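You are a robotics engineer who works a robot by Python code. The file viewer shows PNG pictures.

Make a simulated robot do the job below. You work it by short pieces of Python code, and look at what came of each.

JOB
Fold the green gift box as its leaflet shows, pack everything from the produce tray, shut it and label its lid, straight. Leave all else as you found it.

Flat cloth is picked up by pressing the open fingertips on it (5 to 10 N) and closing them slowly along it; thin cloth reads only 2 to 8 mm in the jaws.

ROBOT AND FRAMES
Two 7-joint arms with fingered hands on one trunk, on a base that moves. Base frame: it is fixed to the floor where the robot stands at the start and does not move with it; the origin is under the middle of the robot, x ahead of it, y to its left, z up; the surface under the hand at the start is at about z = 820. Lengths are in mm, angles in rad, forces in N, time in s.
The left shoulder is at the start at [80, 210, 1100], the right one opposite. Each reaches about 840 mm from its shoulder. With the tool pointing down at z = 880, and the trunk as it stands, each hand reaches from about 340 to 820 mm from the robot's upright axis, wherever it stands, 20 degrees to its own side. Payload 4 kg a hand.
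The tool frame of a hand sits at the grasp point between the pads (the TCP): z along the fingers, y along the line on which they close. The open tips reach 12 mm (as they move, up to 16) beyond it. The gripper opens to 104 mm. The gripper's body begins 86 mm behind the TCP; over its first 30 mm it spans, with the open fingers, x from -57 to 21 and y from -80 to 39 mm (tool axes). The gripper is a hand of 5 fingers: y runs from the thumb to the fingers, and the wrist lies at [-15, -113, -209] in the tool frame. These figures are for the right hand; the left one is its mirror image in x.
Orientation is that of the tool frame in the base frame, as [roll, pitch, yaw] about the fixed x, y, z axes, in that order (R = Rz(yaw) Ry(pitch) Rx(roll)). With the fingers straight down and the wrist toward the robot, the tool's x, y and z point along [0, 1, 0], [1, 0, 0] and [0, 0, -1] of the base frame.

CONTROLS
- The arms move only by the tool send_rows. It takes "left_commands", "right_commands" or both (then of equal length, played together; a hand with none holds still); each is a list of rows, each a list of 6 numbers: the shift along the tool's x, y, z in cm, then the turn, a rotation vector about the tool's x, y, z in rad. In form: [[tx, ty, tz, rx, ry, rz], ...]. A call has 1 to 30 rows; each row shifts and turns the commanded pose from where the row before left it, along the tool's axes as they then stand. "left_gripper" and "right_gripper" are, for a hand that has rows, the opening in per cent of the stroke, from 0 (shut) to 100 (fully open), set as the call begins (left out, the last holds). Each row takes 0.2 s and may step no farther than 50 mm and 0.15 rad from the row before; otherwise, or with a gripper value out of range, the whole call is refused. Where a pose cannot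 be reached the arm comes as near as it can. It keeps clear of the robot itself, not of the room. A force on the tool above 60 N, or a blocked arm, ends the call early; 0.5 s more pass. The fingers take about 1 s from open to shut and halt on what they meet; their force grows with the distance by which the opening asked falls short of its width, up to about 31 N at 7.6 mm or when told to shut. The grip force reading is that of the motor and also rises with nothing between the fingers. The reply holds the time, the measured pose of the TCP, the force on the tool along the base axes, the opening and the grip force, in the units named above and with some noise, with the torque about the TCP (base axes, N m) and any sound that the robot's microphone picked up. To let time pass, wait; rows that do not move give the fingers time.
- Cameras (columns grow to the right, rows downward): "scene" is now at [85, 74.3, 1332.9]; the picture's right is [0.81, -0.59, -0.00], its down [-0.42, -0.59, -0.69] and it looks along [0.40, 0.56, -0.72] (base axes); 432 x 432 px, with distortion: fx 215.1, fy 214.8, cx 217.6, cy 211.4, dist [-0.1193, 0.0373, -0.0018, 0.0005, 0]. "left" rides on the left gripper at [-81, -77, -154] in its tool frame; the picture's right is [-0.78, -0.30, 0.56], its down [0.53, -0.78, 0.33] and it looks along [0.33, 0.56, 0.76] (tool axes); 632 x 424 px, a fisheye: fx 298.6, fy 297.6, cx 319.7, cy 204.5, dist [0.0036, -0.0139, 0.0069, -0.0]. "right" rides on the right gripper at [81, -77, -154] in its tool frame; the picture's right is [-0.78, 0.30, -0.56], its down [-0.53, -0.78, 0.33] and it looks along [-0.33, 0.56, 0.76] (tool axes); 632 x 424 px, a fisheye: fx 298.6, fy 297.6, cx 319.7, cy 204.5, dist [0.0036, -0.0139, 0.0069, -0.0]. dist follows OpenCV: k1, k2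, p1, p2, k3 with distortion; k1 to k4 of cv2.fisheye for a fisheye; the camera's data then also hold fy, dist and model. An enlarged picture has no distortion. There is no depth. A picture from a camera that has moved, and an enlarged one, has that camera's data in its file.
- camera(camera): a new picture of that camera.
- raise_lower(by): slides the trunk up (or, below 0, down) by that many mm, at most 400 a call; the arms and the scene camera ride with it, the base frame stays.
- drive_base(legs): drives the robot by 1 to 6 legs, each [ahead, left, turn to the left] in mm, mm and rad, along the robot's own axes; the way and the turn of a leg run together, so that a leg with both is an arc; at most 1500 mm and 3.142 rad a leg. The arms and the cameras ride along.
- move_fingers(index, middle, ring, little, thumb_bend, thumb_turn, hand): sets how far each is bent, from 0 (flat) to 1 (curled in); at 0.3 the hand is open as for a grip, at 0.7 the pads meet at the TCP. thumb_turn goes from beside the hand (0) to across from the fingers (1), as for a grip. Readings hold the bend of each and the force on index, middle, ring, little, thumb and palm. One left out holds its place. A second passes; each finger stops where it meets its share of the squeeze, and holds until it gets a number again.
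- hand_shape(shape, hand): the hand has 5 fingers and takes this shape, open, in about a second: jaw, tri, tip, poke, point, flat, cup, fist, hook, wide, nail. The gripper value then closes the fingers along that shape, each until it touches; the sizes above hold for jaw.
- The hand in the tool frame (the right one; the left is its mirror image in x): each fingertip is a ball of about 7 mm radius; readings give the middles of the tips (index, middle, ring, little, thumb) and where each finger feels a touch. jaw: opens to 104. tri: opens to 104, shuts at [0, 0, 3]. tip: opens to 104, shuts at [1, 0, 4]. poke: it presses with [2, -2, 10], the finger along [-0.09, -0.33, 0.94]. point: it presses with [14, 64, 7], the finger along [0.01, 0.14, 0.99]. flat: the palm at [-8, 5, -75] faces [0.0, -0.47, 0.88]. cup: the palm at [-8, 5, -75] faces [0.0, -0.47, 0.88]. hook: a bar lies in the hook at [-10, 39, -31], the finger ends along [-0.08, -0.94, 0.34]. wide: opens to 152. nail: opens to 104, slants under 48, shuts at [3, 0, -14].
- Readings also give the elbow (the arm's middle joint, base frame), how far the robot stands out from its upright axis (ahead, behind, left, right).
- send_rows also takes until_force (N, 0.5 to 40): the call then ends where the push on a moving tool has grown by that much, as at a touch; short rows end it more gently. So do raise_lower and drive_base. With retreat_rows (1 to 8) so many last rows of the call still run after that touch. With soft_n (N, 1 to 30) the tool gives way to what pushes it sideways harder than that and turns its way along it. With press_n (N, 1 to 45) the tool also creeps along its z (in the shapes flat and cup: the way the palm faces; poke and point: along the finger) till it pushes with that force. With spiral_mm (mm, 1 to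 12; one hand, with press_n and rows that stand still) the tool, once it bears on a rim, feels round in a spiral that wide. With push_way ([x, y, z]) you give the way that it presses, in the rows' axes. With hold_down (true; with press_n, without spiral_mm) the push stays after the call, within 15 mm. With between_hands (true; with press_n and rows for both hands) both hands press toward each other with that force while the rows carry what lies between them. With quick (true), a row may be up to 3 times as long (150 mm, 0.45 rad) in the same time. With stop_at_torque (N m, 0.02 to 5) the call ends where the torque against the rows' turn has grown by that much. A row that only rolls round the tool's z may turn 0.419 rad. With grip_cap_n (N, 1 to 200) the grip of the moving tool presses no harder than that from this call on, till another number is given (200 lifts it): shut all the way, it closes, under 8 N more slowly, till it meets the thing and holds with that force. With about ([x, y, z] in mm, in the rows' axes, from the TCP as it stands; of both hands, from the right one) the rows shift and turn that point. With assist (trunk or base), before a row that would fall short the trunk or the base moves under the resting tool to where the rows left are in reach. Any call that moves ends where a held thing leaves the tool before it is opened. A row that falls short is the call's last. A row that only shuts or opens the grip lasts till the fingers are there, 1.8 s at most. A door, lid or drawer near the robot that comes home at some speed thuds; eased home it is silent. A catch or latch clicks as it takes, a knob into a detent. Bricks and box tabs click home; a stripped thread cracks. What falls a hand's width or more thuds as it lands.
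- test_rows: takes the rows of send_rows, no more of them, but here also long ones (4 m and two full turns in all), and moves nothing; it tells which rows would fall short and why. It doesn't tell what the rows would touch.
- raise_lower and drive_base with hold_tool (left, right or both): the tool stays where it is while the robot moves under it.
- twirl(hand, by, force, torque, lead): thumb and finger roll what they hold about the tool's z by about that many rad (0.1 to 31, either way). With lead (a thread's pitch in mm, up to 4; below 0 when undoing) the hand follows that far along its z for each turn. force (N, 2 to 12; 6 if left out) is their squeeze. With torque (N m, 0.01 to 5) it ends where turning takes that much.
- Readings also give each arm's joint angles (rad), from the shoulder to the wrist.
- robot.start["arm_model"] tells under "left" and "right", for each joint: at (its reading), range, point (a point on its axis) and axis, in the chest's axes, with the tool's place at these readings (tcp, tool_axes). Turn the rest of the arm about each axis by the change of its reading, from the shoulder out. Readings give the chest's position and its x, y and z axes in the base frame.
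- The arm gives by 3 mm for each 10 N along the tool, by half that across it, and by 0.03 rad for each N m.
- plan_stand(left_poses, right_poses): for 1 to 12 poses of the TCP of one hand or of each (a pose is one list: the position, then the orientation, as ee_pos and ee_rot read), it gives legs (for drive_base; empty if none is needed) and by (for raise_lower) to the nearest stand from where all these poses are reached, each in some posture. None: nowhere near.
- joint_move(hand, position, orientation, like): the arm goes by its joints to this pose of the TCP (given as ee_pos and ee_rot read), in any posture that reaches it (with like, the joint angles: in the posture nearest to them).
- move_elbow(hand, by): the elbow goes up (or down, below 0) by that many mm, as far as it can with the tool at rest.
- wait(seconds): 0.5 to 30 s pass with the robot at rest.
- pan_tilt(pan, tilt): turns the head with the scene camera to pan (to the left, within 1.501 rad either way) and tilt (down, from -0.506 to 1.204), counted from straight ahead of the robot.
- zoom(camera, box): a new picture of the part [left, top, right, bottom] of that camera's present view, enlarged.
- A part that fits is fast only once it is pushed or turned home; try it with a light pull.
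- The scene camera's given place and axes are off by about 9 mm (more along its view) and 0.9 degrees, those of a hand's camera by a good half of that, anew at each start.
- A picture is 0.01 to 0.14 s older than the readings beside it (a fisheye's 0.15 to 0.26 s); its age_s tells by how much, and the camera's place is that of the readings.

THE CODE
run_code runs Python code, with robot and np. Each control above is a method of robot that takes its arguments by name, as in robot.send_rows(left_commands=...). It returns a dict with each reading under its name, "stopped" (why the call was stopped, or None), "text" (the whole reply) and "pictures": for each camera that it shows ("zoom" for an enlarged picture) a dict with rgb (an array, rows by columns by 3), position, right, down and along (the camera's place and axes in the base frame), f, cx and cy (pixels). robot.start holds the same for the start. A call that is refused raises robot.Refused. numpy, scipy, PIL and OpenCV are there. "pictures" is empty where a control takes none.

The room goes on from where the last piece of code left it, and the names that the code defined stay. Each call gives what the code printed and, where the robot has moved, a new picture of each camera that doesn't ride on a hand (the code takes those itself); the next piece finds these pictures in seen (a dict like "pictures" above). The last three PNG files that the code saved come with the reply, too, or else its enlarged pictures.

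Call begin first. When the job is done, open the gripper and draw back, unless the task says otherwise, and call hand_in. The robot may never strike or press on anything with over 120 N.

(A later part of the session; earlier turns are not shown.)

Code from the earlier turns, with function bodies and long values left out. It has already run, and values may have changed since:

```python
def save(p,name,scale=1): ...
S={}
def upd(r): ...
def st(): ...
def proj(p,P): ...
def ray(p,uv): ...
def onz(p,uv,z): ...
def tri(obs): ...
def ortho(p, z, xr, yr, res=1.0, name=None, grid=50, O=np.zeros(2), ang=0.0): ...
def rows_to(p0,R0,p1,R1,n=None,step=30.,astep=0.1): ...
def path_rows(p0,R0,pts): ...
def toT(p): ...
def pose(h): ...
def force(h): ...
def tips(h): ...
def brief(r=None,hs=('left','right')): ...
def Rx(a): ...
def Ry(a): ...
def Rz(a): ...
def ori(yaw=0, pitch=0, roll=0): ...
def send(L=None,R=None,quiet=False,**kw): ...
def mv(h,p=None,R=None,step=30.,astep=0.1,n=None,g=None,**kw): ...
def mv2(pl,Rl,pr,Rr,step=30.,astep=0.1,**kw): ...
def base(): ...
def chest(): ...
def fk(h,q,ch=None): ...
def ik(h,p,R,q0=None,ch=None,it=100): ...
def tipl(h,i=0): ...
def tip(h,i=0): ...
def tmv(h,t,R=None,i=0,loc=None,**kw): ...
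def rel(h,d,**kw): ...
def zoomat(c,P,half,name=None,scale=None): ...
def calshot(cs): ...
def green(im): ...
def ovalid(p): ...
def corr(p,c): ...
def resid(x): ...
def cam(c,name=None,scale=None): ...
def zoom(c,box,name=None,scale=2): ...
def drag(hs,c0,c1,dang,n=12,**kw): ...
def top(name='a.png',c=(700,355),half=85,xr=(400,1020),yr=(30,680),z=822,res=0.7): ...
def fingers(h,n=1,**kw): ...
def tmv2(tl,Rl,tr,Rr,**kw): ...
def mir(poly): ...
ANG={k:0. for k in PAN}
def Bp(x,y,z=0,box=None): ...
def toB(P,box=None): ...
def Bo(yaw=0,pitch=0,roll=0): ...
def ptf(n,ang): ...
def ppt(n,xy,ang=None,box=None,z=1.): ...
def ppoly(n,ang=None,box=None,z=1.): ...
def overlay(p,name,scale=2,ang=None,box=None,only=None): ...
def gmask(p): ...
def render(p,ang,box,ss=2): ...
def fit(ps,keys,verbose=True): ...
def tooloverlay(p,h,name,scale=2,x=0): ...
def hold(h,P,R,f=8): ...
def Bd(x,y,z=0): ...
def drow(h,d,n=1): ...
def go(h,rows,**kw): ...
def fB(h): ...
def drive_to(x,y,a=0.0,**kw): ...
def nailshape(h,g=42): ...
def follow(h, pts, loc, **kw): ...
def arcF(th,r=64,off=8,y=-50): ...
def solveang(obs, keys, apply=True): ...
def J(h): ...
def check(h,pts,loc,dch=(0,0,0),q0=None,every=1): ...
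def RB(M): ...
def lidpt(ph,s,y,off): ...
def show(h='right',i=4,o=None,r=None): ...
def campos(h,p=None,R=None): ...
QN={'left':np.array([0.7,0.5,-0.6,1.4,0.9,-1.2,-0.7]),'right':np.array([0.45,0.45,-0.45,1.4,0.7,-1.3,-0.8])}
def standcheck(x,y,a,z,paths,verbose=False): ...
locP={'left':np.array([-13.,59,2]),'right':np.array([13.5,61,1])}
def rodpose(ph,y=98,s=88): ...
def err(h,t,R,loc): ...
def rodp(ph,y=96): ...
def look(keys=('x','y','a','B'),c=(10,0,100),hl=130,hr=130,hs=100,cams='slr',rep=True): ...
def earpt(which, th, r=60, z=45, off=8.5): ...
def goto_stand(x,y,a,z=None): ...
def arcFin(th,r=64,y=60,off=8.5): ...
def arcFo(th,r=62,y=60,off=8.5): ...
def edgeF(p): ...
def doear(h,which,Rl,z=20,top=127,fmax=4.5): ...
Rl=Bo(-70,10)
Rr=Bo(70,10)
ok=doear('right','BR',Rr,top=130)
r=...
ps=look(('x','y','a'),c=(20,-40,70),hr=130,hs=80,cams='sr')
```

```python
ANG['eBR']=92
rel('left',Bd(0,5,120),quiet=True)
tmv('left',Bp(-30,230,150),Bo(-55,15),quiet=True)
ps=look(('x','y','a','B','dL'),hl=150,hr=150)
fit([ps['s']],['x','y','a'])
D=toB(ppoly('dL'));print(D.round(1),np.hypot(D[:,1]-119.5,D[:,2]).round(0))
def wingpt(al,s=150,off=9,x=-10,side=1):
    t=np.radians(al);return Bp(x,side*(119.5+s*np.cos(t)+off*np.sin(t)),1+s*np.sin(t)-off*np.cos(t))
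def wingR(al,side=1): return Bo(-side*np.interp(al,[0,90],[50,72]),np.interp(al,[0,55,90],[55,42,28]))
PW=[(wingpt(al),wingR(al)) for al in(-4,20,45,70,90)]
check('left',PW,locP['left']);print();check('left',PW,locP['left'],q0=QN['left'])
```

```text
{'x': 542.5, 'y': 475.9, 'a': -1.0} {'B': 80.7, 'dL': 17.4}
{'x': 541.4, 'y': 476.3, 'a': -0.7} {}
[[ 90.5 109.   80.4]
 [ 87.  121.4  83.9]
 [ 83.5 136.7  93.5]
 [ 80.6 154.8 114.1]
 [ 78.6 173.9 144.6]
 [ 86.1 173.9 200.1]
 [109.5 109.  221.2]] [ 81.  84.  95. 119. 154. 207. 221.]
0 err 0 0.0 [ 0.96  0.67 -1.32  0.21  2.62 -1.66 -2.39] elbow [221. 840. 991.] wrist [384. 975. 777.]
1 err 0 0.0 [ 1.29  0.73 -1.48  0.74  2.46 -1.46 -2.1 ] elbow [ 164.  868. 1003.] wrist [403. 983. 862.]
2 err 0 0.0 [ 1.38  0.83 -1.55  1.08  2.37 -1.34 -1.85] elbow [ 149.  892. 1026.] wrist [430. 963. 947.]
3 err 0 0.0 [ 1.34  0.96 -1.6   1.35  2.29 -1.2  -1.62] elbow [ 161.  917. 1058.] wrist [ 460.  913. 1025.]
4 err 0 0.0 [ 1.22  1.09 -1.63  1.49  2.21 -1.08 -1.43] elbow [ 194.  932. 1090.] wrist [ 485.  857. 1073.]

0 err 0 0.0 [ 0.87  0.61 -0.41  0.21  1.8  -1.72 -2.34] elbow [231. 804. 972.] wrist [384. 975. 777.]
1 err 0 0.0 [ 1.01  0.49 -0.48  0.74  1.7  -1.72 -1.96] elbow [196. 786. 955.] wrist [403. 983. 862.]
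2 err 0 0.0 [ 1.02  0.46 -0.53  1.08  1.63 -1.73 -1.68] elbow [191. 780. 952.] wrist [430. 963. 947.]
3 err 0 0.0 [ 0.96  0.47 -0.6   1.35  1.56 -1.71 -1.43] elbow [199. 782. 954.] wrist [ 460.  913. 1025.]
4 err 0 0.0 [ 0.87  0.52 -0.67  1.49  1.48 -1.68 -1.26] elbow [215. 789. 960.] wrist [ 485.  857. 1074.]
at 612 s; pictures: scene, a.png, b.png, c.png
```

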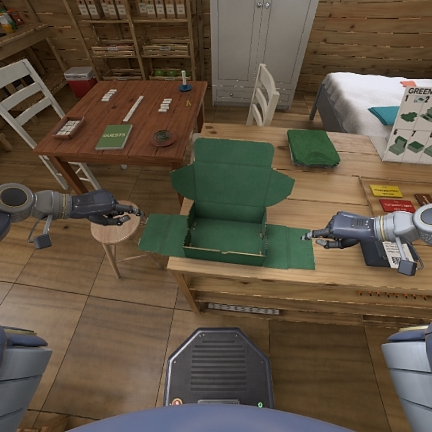

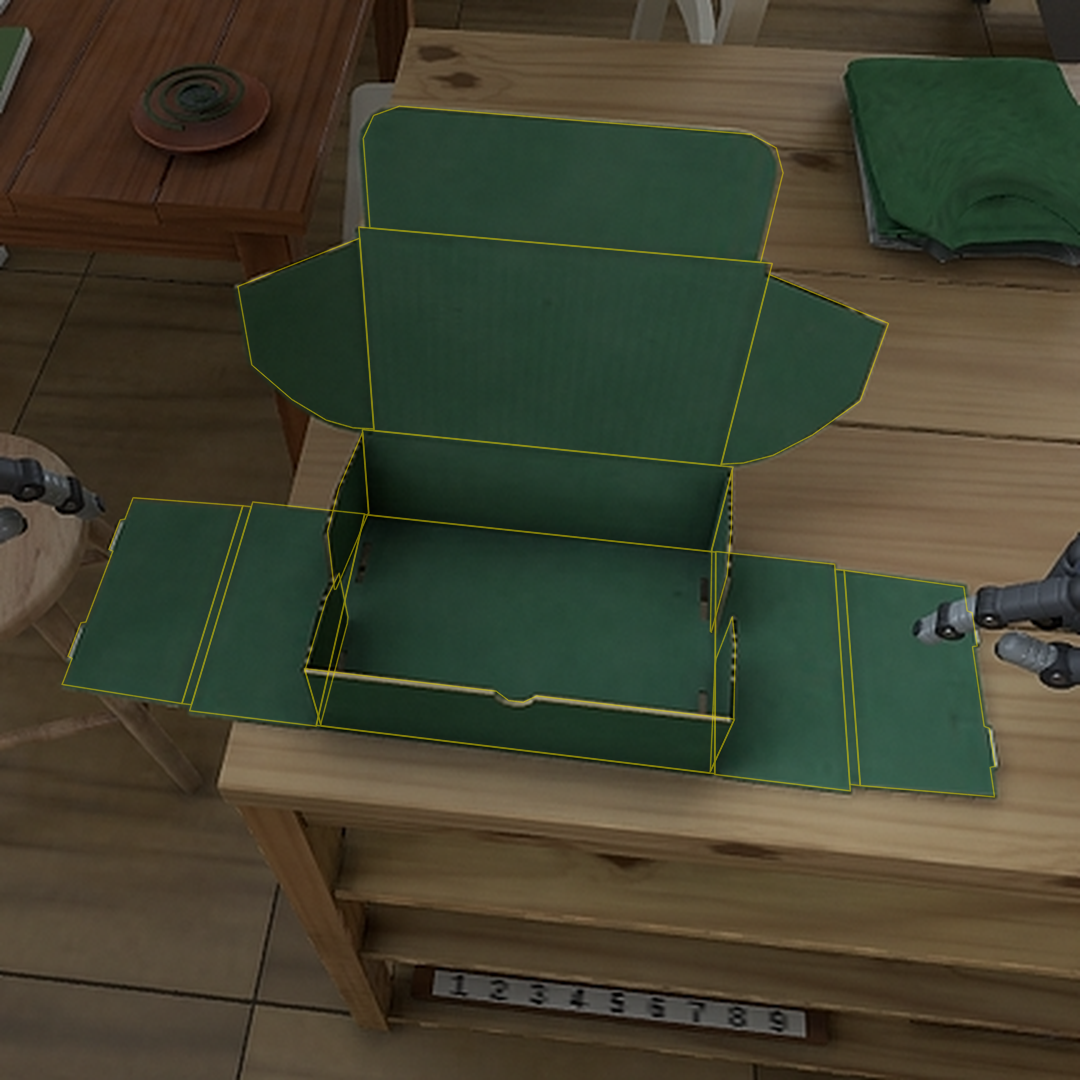

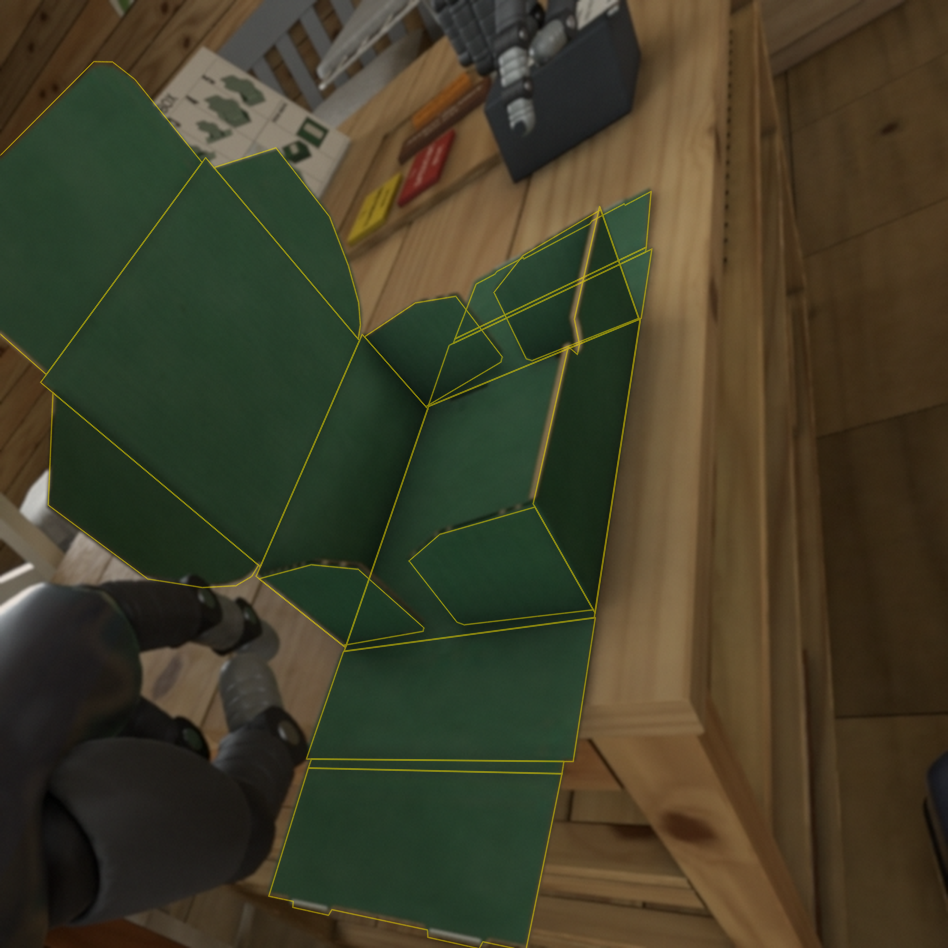

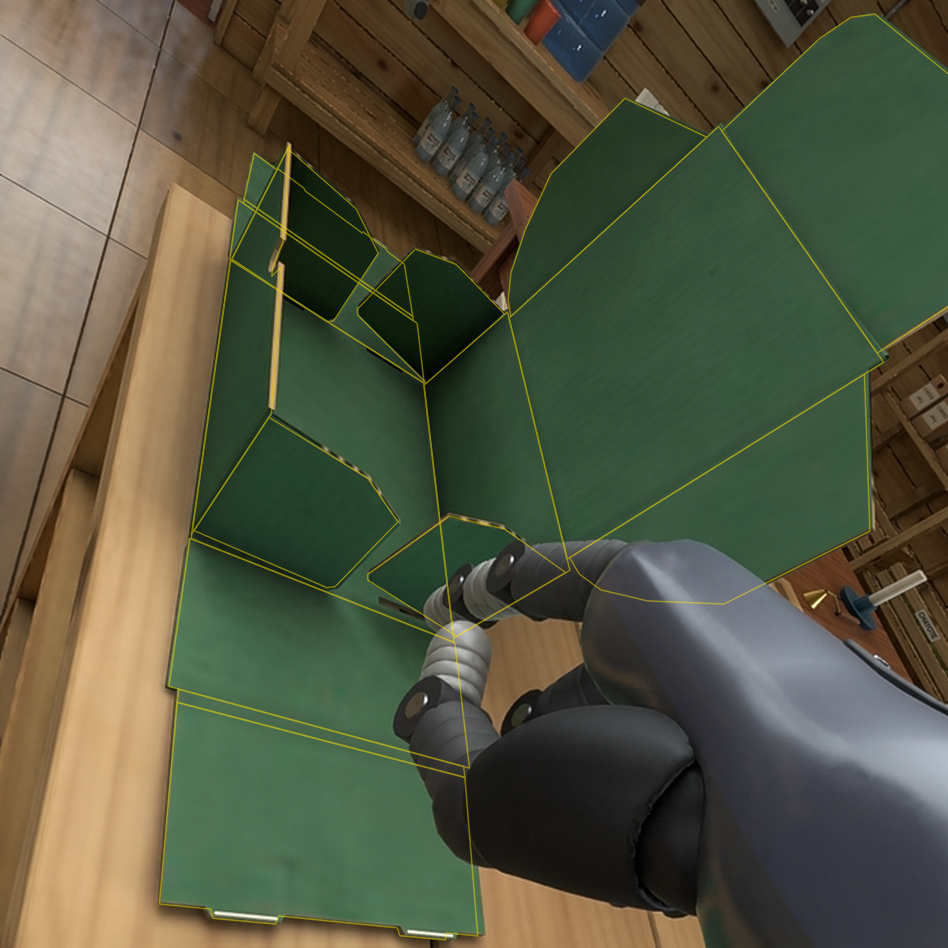

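```python
goto_stand(95,500,0.03)
tmv('right',Bp(-10,-5,125),Bo(78,-10),quiet=True)
hold('right',Bp(-10,-5,9),Bo(78,-10),15);J('right')
R0=wingR(0)
r=follow('left',[(Bp(-20,320,110),Bo(-50,35)),(Bp(-20,315,-14),R0)],locP['left'],quiet=True);J('left');show('left',0,r=r)
r=follow('left',[(Bp(-8,266,-14),R0)],locP['left'],until_force=3,quiet=True);J('left');show('left',0,r=r)
ps=look(('x','y','a'),c=(0,150,40),hs=80,cams='s')
```

```text
base (array([ 92.997, 501.7  ]), 0.02400000000000002) None
left q [ 1.61  1.28 -1.76  1.84  2.   -0.87 -1.05] elbow [ 128. 1002. 1148.]
right q [ 1.53  1.45 -1.9   1.6   2.3  -0.99 -1.47] elbow [ 177.   -6. 1200.]
hold right [-9.6 -4.2 10.6] [-0.5 -3.1 12.7] [12.9, 0.1, 0.0, 0.0, 0.1, 0.1] None
right q [ 0.68  1.48 -2.12  1.59  1.76 -0.58 -0.58] elbow [ 408.   98. 1216.]
left q [ 1.24  0.63 -1.37  0.37  2.52 -1.63 -2.37] elbow [199. 886. 990.]
[-22.9 316.5 -13. ] [0.6 0.6 0.1] [0.1, 0.1, 0.0, 0.1, 0.0, 0.0] | [-10.2  -5.7   9.9] [-1.  -5.6 15.4] None
left q [ 1.3   0.51 -1.29  0.56  2.35 -1.51 -2.3 ] elbow [179. 853. 968.]
[ -9.2 267.7 -15.5] [0.2 0.6 0.2] [0.0, 0.0, 0.1, 0.1, 0.0, 0.0] | [-10.5  -3.9   9.5] [-1.2 -5.3 15.1] None
{'x': 540.8, 'y': 476.6, 'a': -1.1} {}
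at 628 s; pictures: scene, a.png
```

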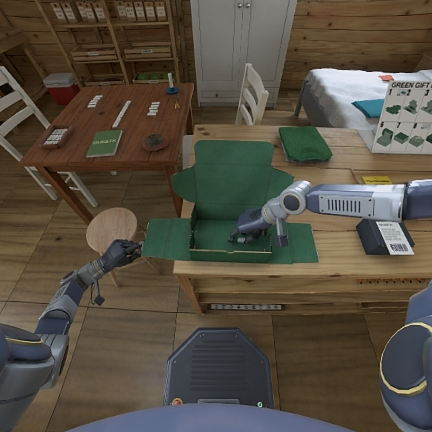

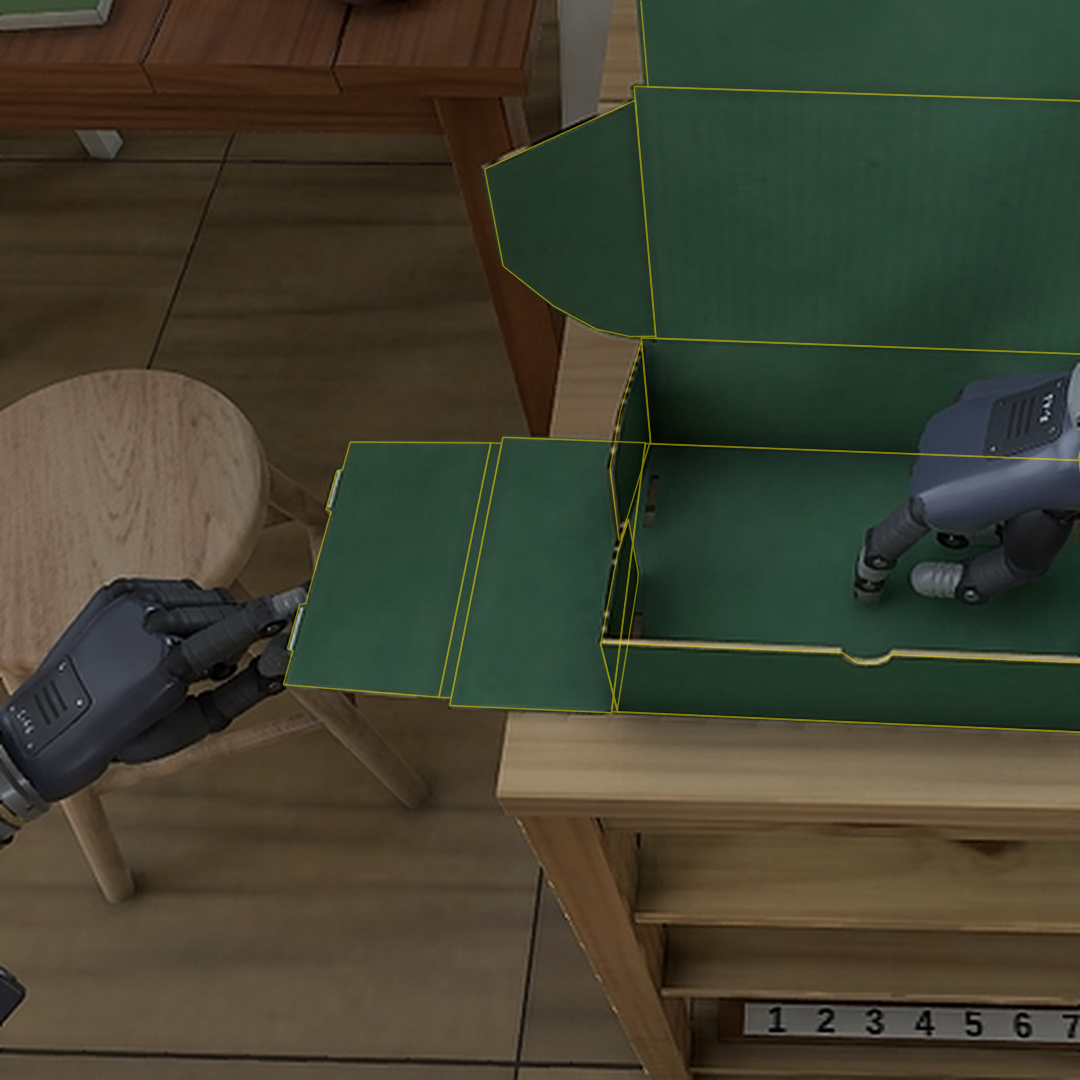

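```python
for als in[(0,5,10),(18,26,34),(42,50,58),(66,74,82)]:
    r=follow('left',[(wingpt(al,s=146,x=-8),wingR(al)) for al in als],locP['left'],step=10,quiet=True);print(als[-1],end=' ');show('left',0,r=r)
    if max(S['left_finger forces'])>3 or max(S['left_finger forces'])<0.25: break
ANG['SL']=75;ANG['TL']=8;ANG['IL']=8
ps=look(('SL','IL'),c=(0,130,80),hs=70,cams='sr',hr=110)
```

```text
10 [ -7.3 265.7  17.8] [ 0.5 -0.6 -1.3] [0.5, 0.0, 0.0, 0.1, 0.0, 0.1] | [-8.7 -2.4  8. ] [-1.7 -5.  13.7] None
34 [ -8.7 250.5  72.9] [-0.4  0.9 -0.6] [0.9, 0.1, 0.0, 0.1, 0.0, 0.1] | [-9.9 -3.3  8.6] [-0.1 -2.8 14.4] None
58 [ -8.9 203.3 119.1] [ 0.4 -0.3 -1.1] [0.9, 0.0, 0.0, 0.0, 0.0, 0.0] | [-10.3  -3.2   8.7] [-0.4 -3.7 16. ] None
82 [ -8.9 146.8 145.6] [-0.6  0.8 -0.2] [0.8, 0.1, 0.0, 0.0, 0.0, 0.0] | [-10.   -2.9   8.6] [-2.  -2.5 14.8] None
{'x': 540.8, 'y': 476.6, 'a': -1.1} {'SL': 76.8, 'IL': 4.6}
at 636 s; pictures: scene, a.png, c.png
```

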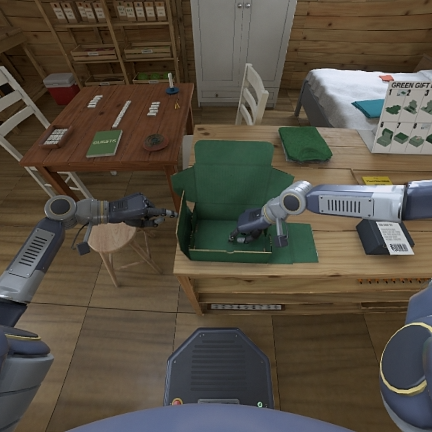

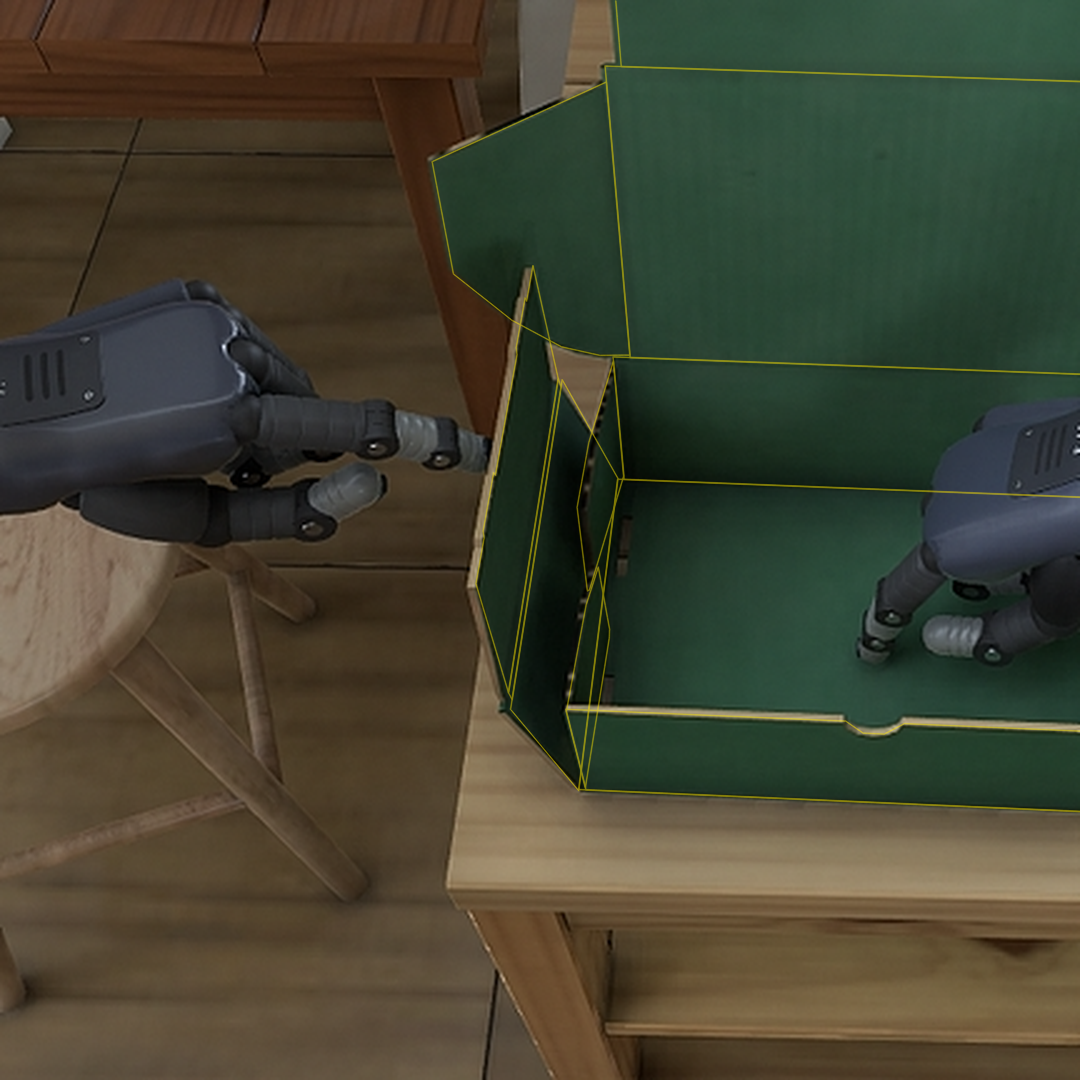

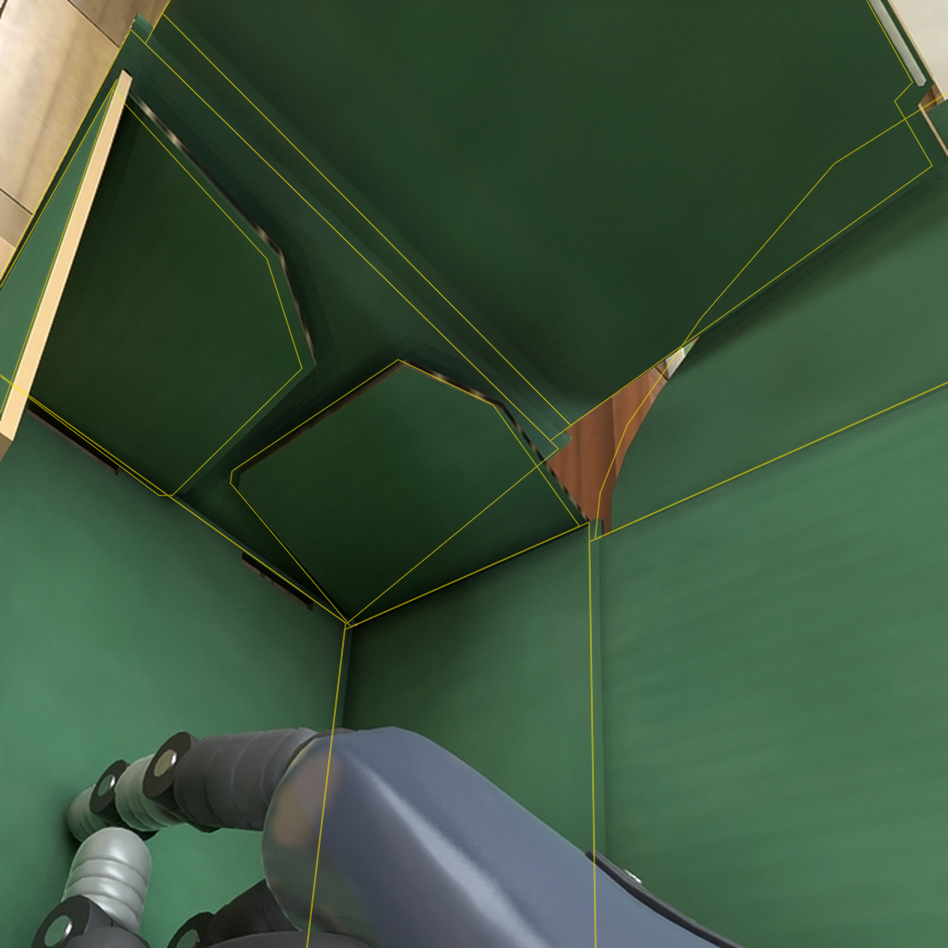

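```python
def flappt(ps_,r=60,off=9,x=-8,side=1):
    t=np.radians(ps_);u=6*np.sin(t/2)+r*np.sin(t)-off*np.cos(t);z=79.5+6*np.cos(t/2)+r*np.cos(t)+off*np.sin(t)
    return Bp(x,side*(119.5-u),z)
def flapR(ps_,side=1): return Bo(-side*74,np.interp(ps_,[0,95],[28,0]))
for pss in[(-6,4),(14,24),(36,48),(60,72),(84,94)]:
    r=follow('left',[(flappt(a,57+a*0.06),flapR(a)) for a in pss],locP['left'],step=7,quiet=True);print(pss[-1],end=' ');show('left',0,r=r)
    if max(S['left_finger forces'])>5 or max(S['left_finger forces'])<0.25: break
ANG['SL']=90;ANG['TL']=47;ANG['IL']=47
ps=look((),c=(0,110,70),hs=50,cams='slr',hr=100,hl=110)
```

```text
4 [ -7.7 125.7 141.7] [0.  1.8 0.3] [0.8, 0.0, 0.1, 0.1, 0.0, 0.0] | [-9.4 -2.8  8.7] [-1.8 -1.8 13.8] None
24 [ -9.5 105.4 144.2] [-0.2  1.   0.3] [1.2, 0.1, 0.0, 0.1, 0.0, 0.1] | [-9.5 -2.9  9.1] [-0.8 -1.7 15. ] None
48 [ -6.4  78.9 131.7] [-0.   2.3  0.9] [1.8, 0.1, 0.0, 0.0, 0.0, 0.0] | [-9.1 -1.3  8.6] [ 0.  -2.9 15.7] None
72 [ -8.1  59.7 113.1] [0.7 0.5 1.1] [1.5, 0.0, 0.1, 0.0, 0.0, 0.0] | [-9.4 -1.4  8.4] [-0.2 -0.8 15.7] None
94 [-6.7 55.1 88.2] [-1.2 -0.4  2. ] [1.9, 0.0, 0.0, 0.0, 0.0, 0.0] | [-8.9 -2.7  8.4] [-0.1 -2.  15.2] None
at 643 s; pictures: scene, a.png, b.png, c.png
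```

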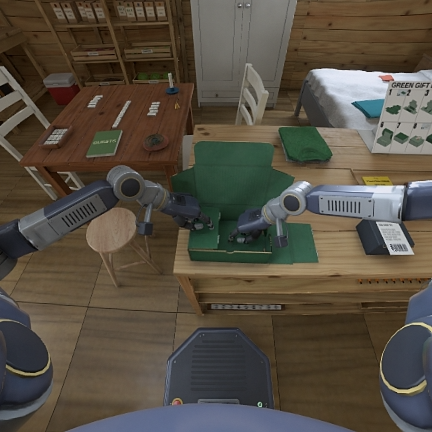

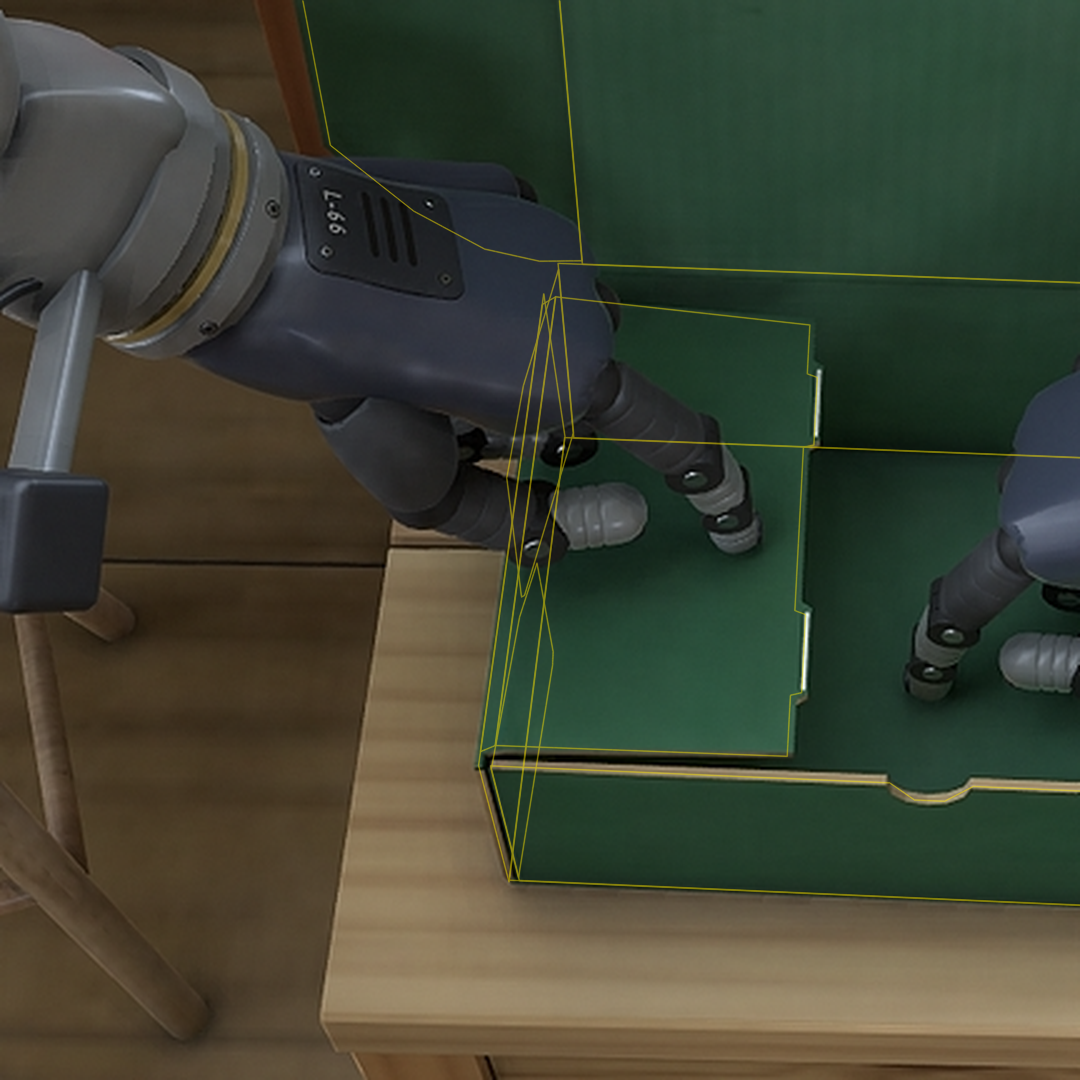

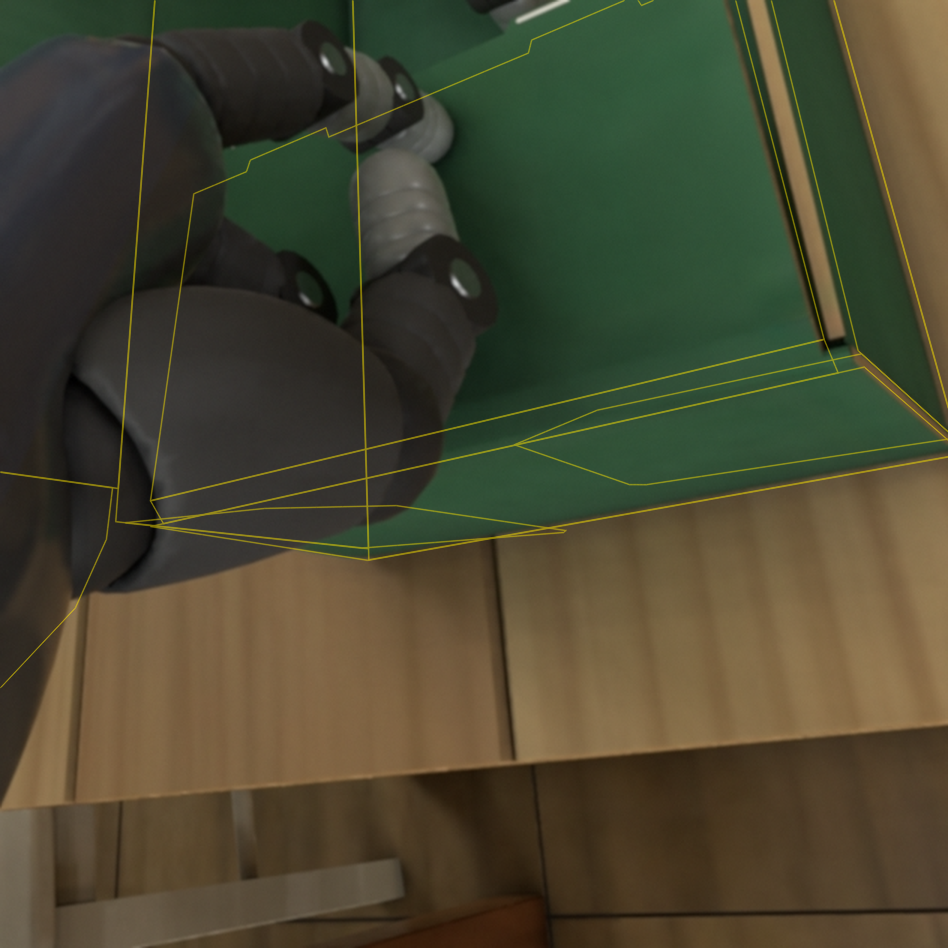

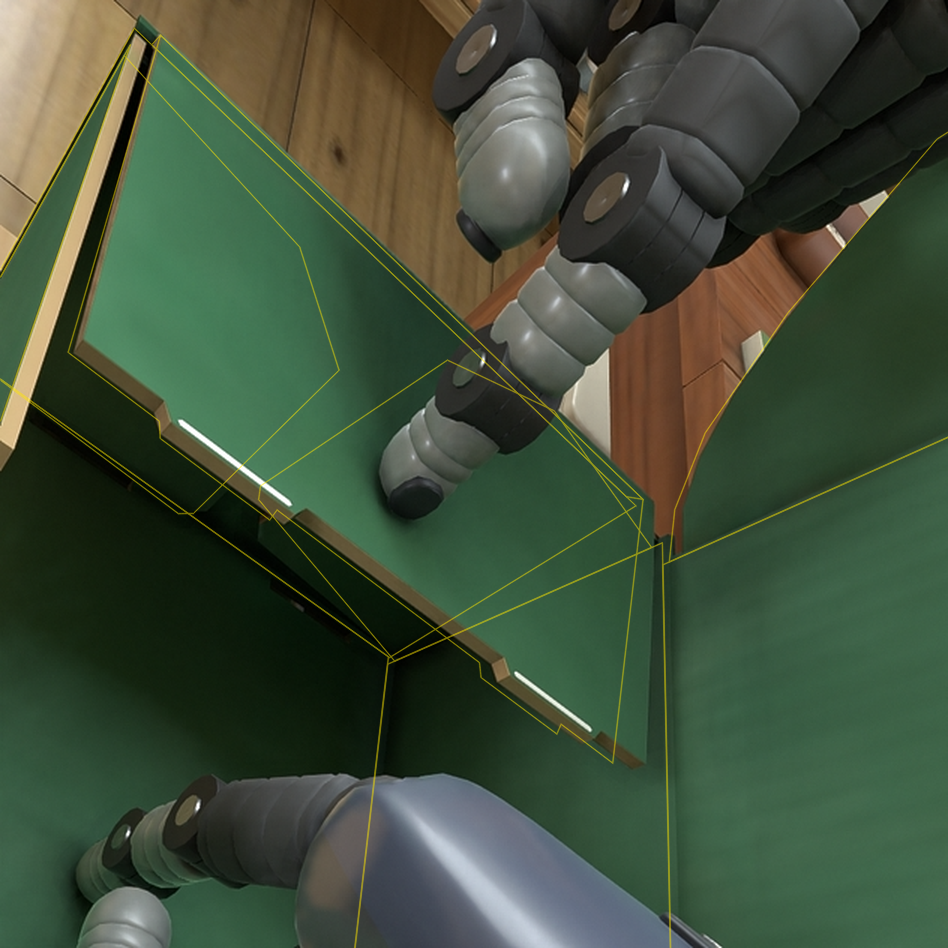

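```python
Rr=Bo(82,0)
rel('right',[0,0,20],quiet=True)
r=follow('right',[(Bp(-15,-5,115),Bo(80,-5)),(Bp(-36,40,112),Rr),(Bp(-36,54,104),Rr)],locP['right'],quiet=True);show('right',0,r=r)
r=follow('right',[(flappt(99,63,x=-36),Rr)],locP['right'],step=4,quiet=True);show('right',0,r=r);print(S['left_finger forces'])
r=rel('left',Bd(0,10,30),quiet=True);show('right',0,r=r)
Rl=Bo(-80,18)
r=follow('left',[(Bp(-12,150,115),Bo(-78,10)),(Bp(-12,150,48),Rl)],locP['left'],quiet=True);show('left',0,r=r)
ps=look(('x','y','a'),c=(0,90,60),hs=75,cams='s')
```

```text
[-37.8  55.6 106. ] [-1.1  0.7  0.1] [0.0, 0.0, 0.0, 0.1, 0.0, 0.0] | [-6.2 52.4 87.5] [0.9 0.4 2.3] None
[-35.5  53.7  83.8] [-0.7  0.4  1. ] [1.6, 0.0, 0.1, 0.1, 0.1, 0.0] | [-5.6 55.5 87.2] [-0.1  0.3  0.7] None
[0.1, 0.0, 0.0, 0.0, 0.0, 0.0]
[-34.8  52.6  84.5] [-0.3  0.6  1.6] [1.7, 0.0, 0.1, 0.1, 0.0, 0.1] | [ -6.5  63.3 117.1] [-0.3 -0.1  1. ] None
[-12.  151.3  48.1] [ 0.6  0.2 -0.9] [0.0, 0.0, 0.0, 0.0, 0.0, 0.1] | [-33.8  53.   83.9] [ 0.5 -1.   1.1] None
{'x': 540.5, 'y': 477.5, 'a': -0.7} {}
at 652 s; pictures: scene, a.png
```

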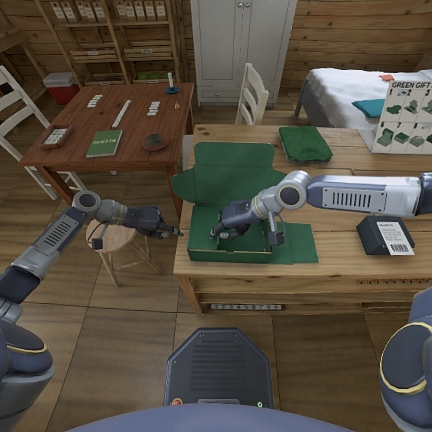

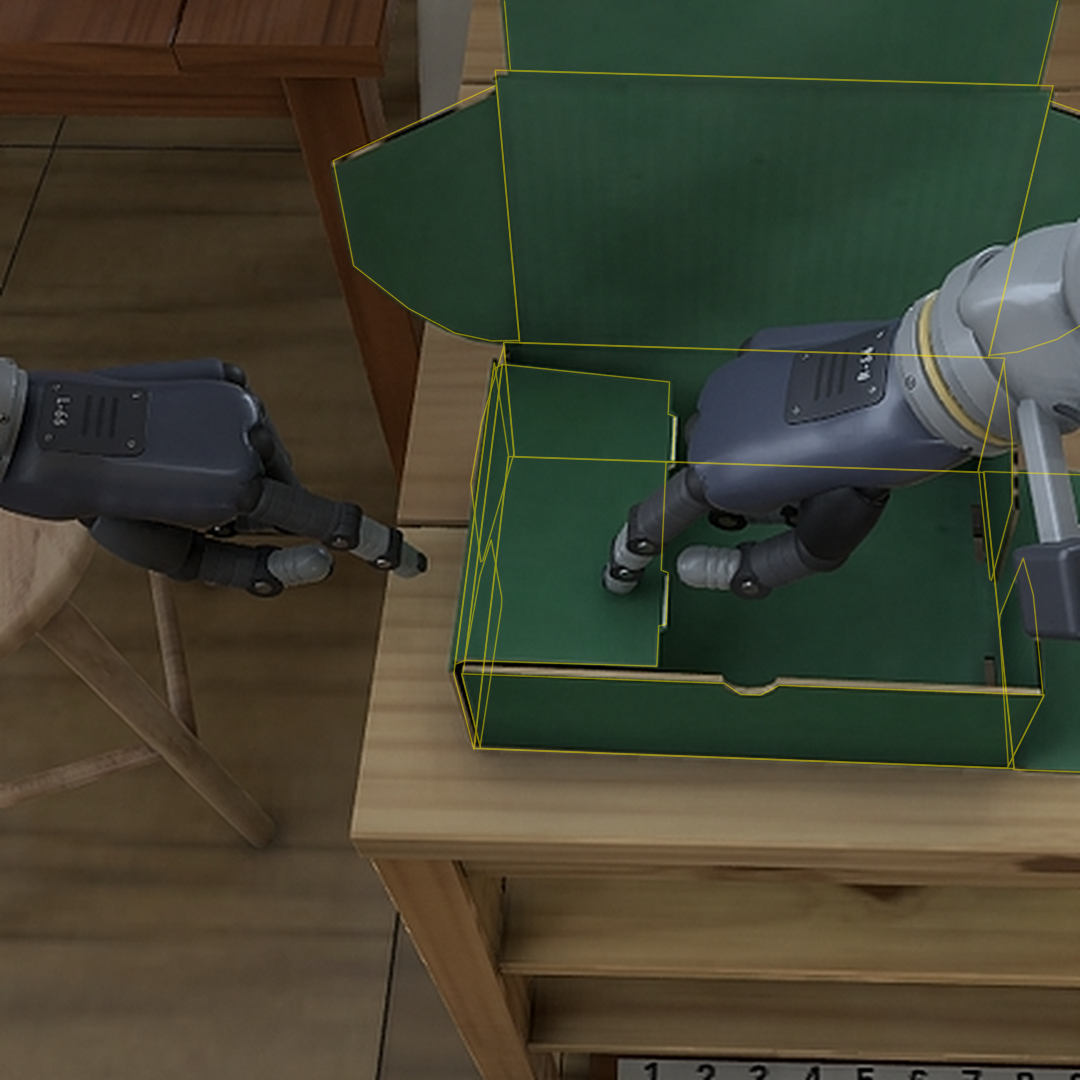

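```python
r=follow('left',[(Bp(-18,128.3,52),Rl)],locP['left'],step=4,quiet=True);show('left',0,r=r)
def rollR(a,side=1): return Bo(side*84,np.interp(a,[100,150,180],[0,10,14]))
def rollpt(a,side=1): return flappt(a,np.interp(a,[100,170],[63,53]),8.5,np.interp(a,[100,130],[-36,-18]),side)
for pss in[(105,112),(120,128),(136,144),(151,158)]:
    r=follow('right',[(rollpt(a),rollR(a)) for a in pss],locP['right'],step=5,quiet=True);print(pss[-1],end=' ');show('right',0,r=r);print('     left ff',S['left_finger forces'])
    if max(S['right_finger forces'])>6 or max(S['right_finger forces'])<0.25: break
ANG['TL']=79;ANG['IL']=79
ps=look((),c=(0,100,50),hs=45,cams='slr',hr=90,hl=110)
```

```text
[-17.9 129.1  51.6] [-0.1 -0.3 -0.6] [0.0, 0.1, 0.0, 0.0, 0.0, 0.0] | [-33.   52.4  84. ] [ 0.5 -0.1  1.9] None
112 [-31.6  57.4  69.2] [-0.8 -0.2  1.9] [1.9, 0.1, 0.0, 0.1, 0.0, 0.1] | [-18.  129.1  51.7] [-0.1  0.5 -0.2] None
     left ff [0.0, 0.0, 0.0, 0.0, 0.1, 0.1]
128 [-16.   60.6  53.6] [ 0.1 -0.4  1.6] [2.3, 0.1, 0.1, 0.0, 0.1, 0.0] | [-17.7 129.2  50.6] [-1.   0.2  0.2] None
     left ff [0.0, 0.0, 0.1, 0.0, 0.0, 0.0]
144 [-16.5  73.4  41. ] [ 0.7 -2.2  0.8] [2.4, 0.1, 0.0, 0.1, 0.1, 0.0] | [-17.7 131.2  51.3] [-1.   1.9  0.7] None
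     left ff [1.6, 0.0, 0.0, 0.0, 0.0, 0.0]
158 [-20.2  86.3  33.1] [ 0.4 -2.7  0.1] [2.3, 0.1, 0.0, 0.1, 0.1, 0.1] | [-17.9 131.3  51.8] [-0.1  2.4 -1. ] None
     left ff [2.7, 0.0, 0.0, 0.0, 0.1, 0.1]
at 660 s; pictures: scene, a.png, b.png, c.png
```

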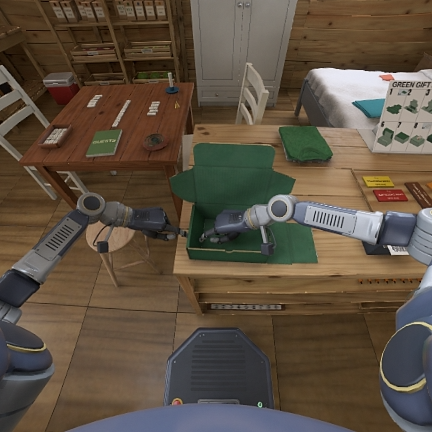

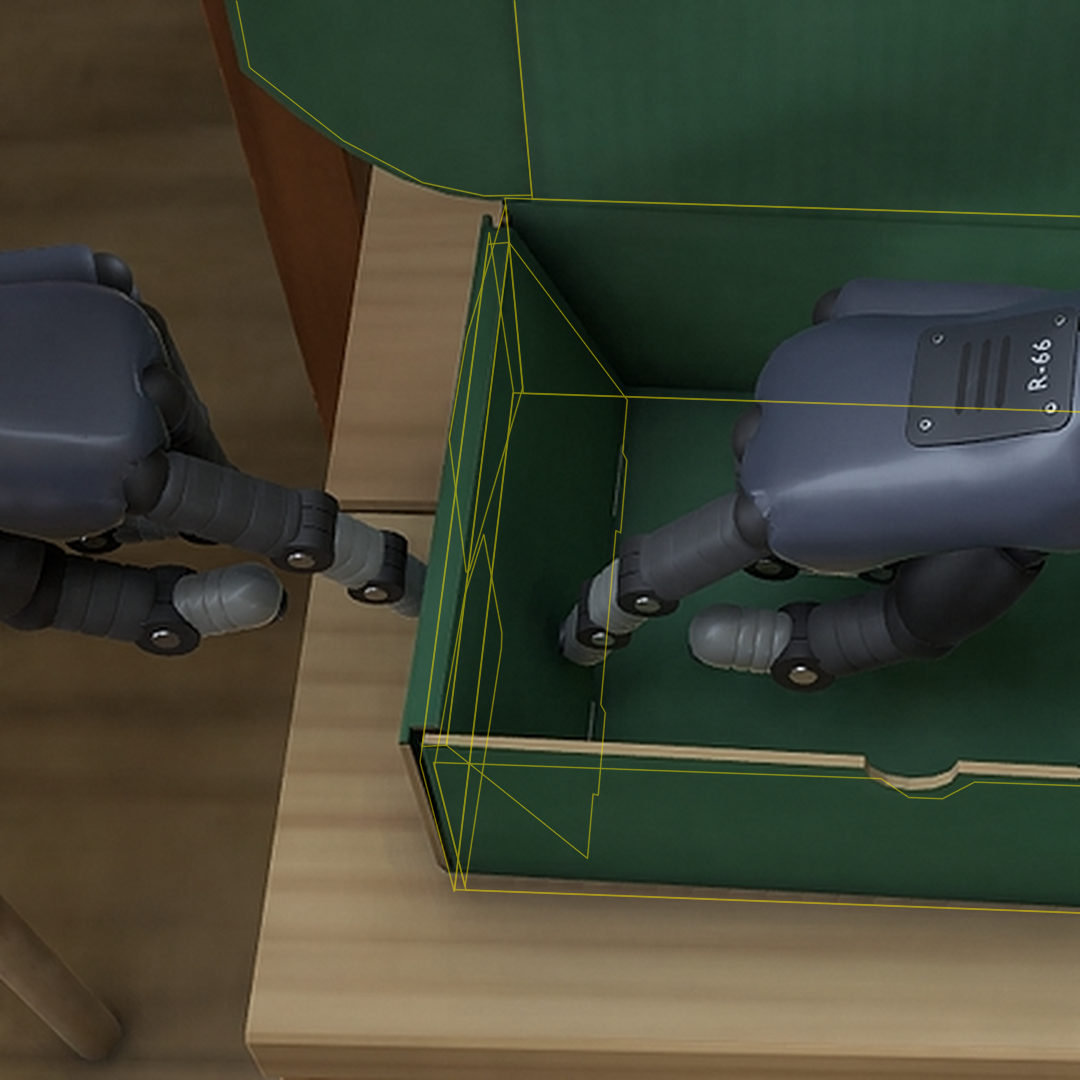

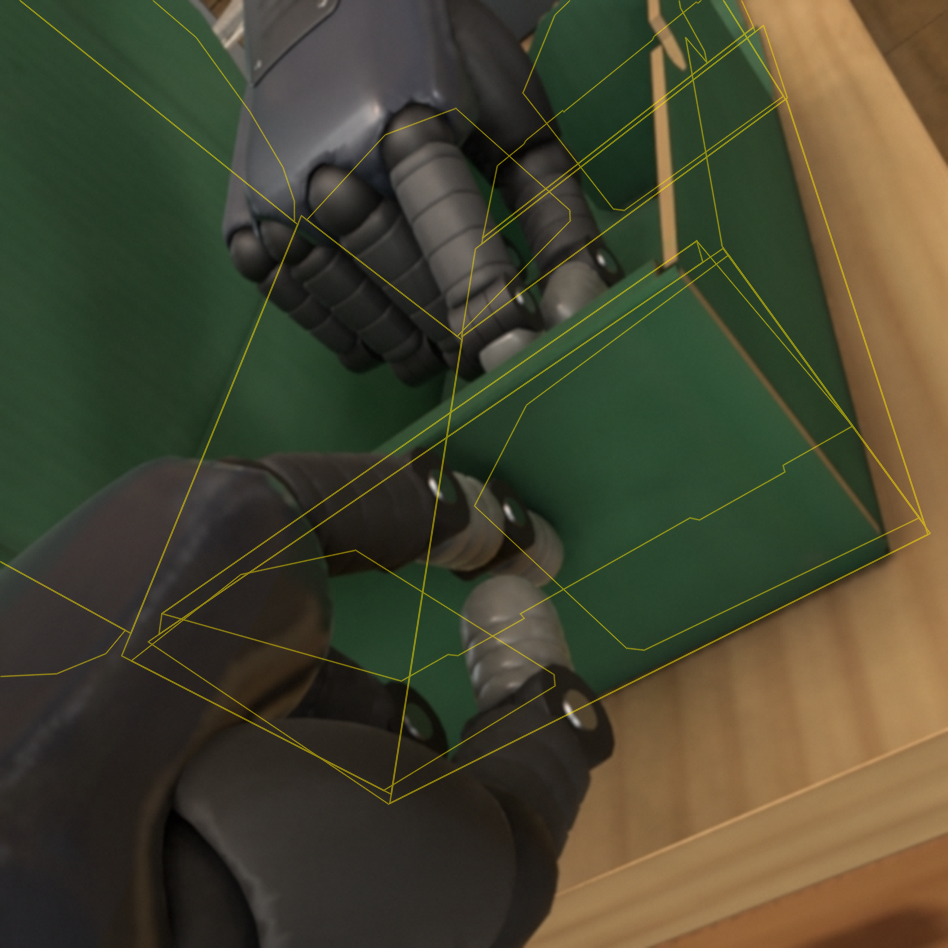

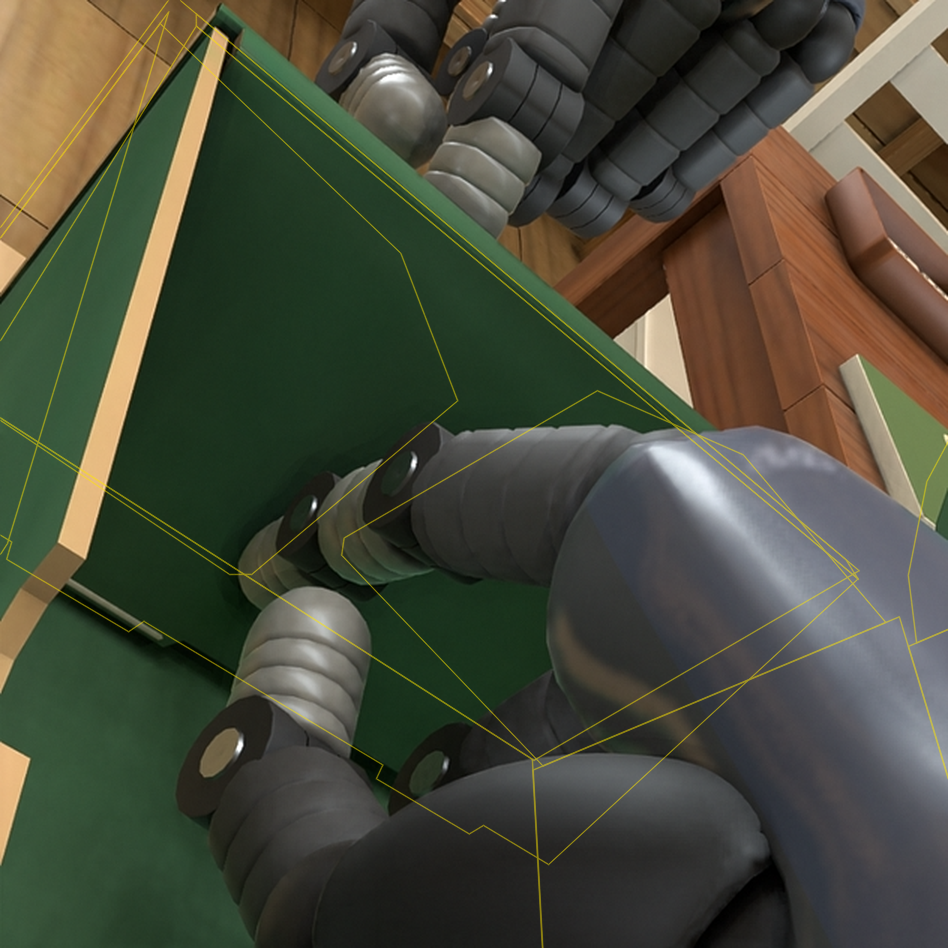

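```python
def extra(r):
    for l in r['text'].split('\n'):
        k=l.split(':')[0]
        if not(k.startswith(('left_','right_','time','trunk travel','robot x','stands out','chest ','head pan','left joints','right joints')) ) and l.strip(): print('  >>',l)
for i in range(9):
    L=drow('left',Bd(0.5,-0.3,-1.8 if i<6 else 0));R=drow('right',Bd(0.5,3,-0.8 if i<4 else 0))
    r=send(L,R,quiet=True);show('right',0,r=r);extra(r)
    if S['right_finger forces'][0]>11: break
ps=look((),c=(0,100,50),hs=45,cams='sr',hr=90)
```

```text
[-21.4  87.1  30.6] [ 0.1 -2.3  0.1] [2.1, 0.0, 0.0, 0.0, 0.0, 0.0] | [-18.8 128.6  51.5] [-0.8  2.6  1.1] None
[-19.7  91.1  31. ] [ 0.1 -2.   0.1] [1.9, 0.0, 0.0, 0.0, 0.0, 0.0] | [-16.4 129.3  49.3] [-0.2  2.6  0.3] None
[-17.6  94.   31.2] [-0.3 -3.7  1.6] [4.9, 0.0, 0.1, 0.1, 0.1, 0.0] | [-17.  132.6  46.7] [-0.4  3.6  1.4] None
[-17.4  94.   30.6] [-1.1 -9.4  4.9] [10.2, 0.0, 0.0, 0.1, 0.0, 0.0] | [-16.5 133.   46.9] [-0.1  5.6  1.8] None
[-16.8  95.4  31. ] [ -1.  -11.6   4. ] [12.2, 0.0, 0.1, 0.0, 0.0, 0.0] | [-15.9 133.2  44.7] [-0.2  8.8  2.4] None
at 664 s; pictures: scene, a.png, c.png
```

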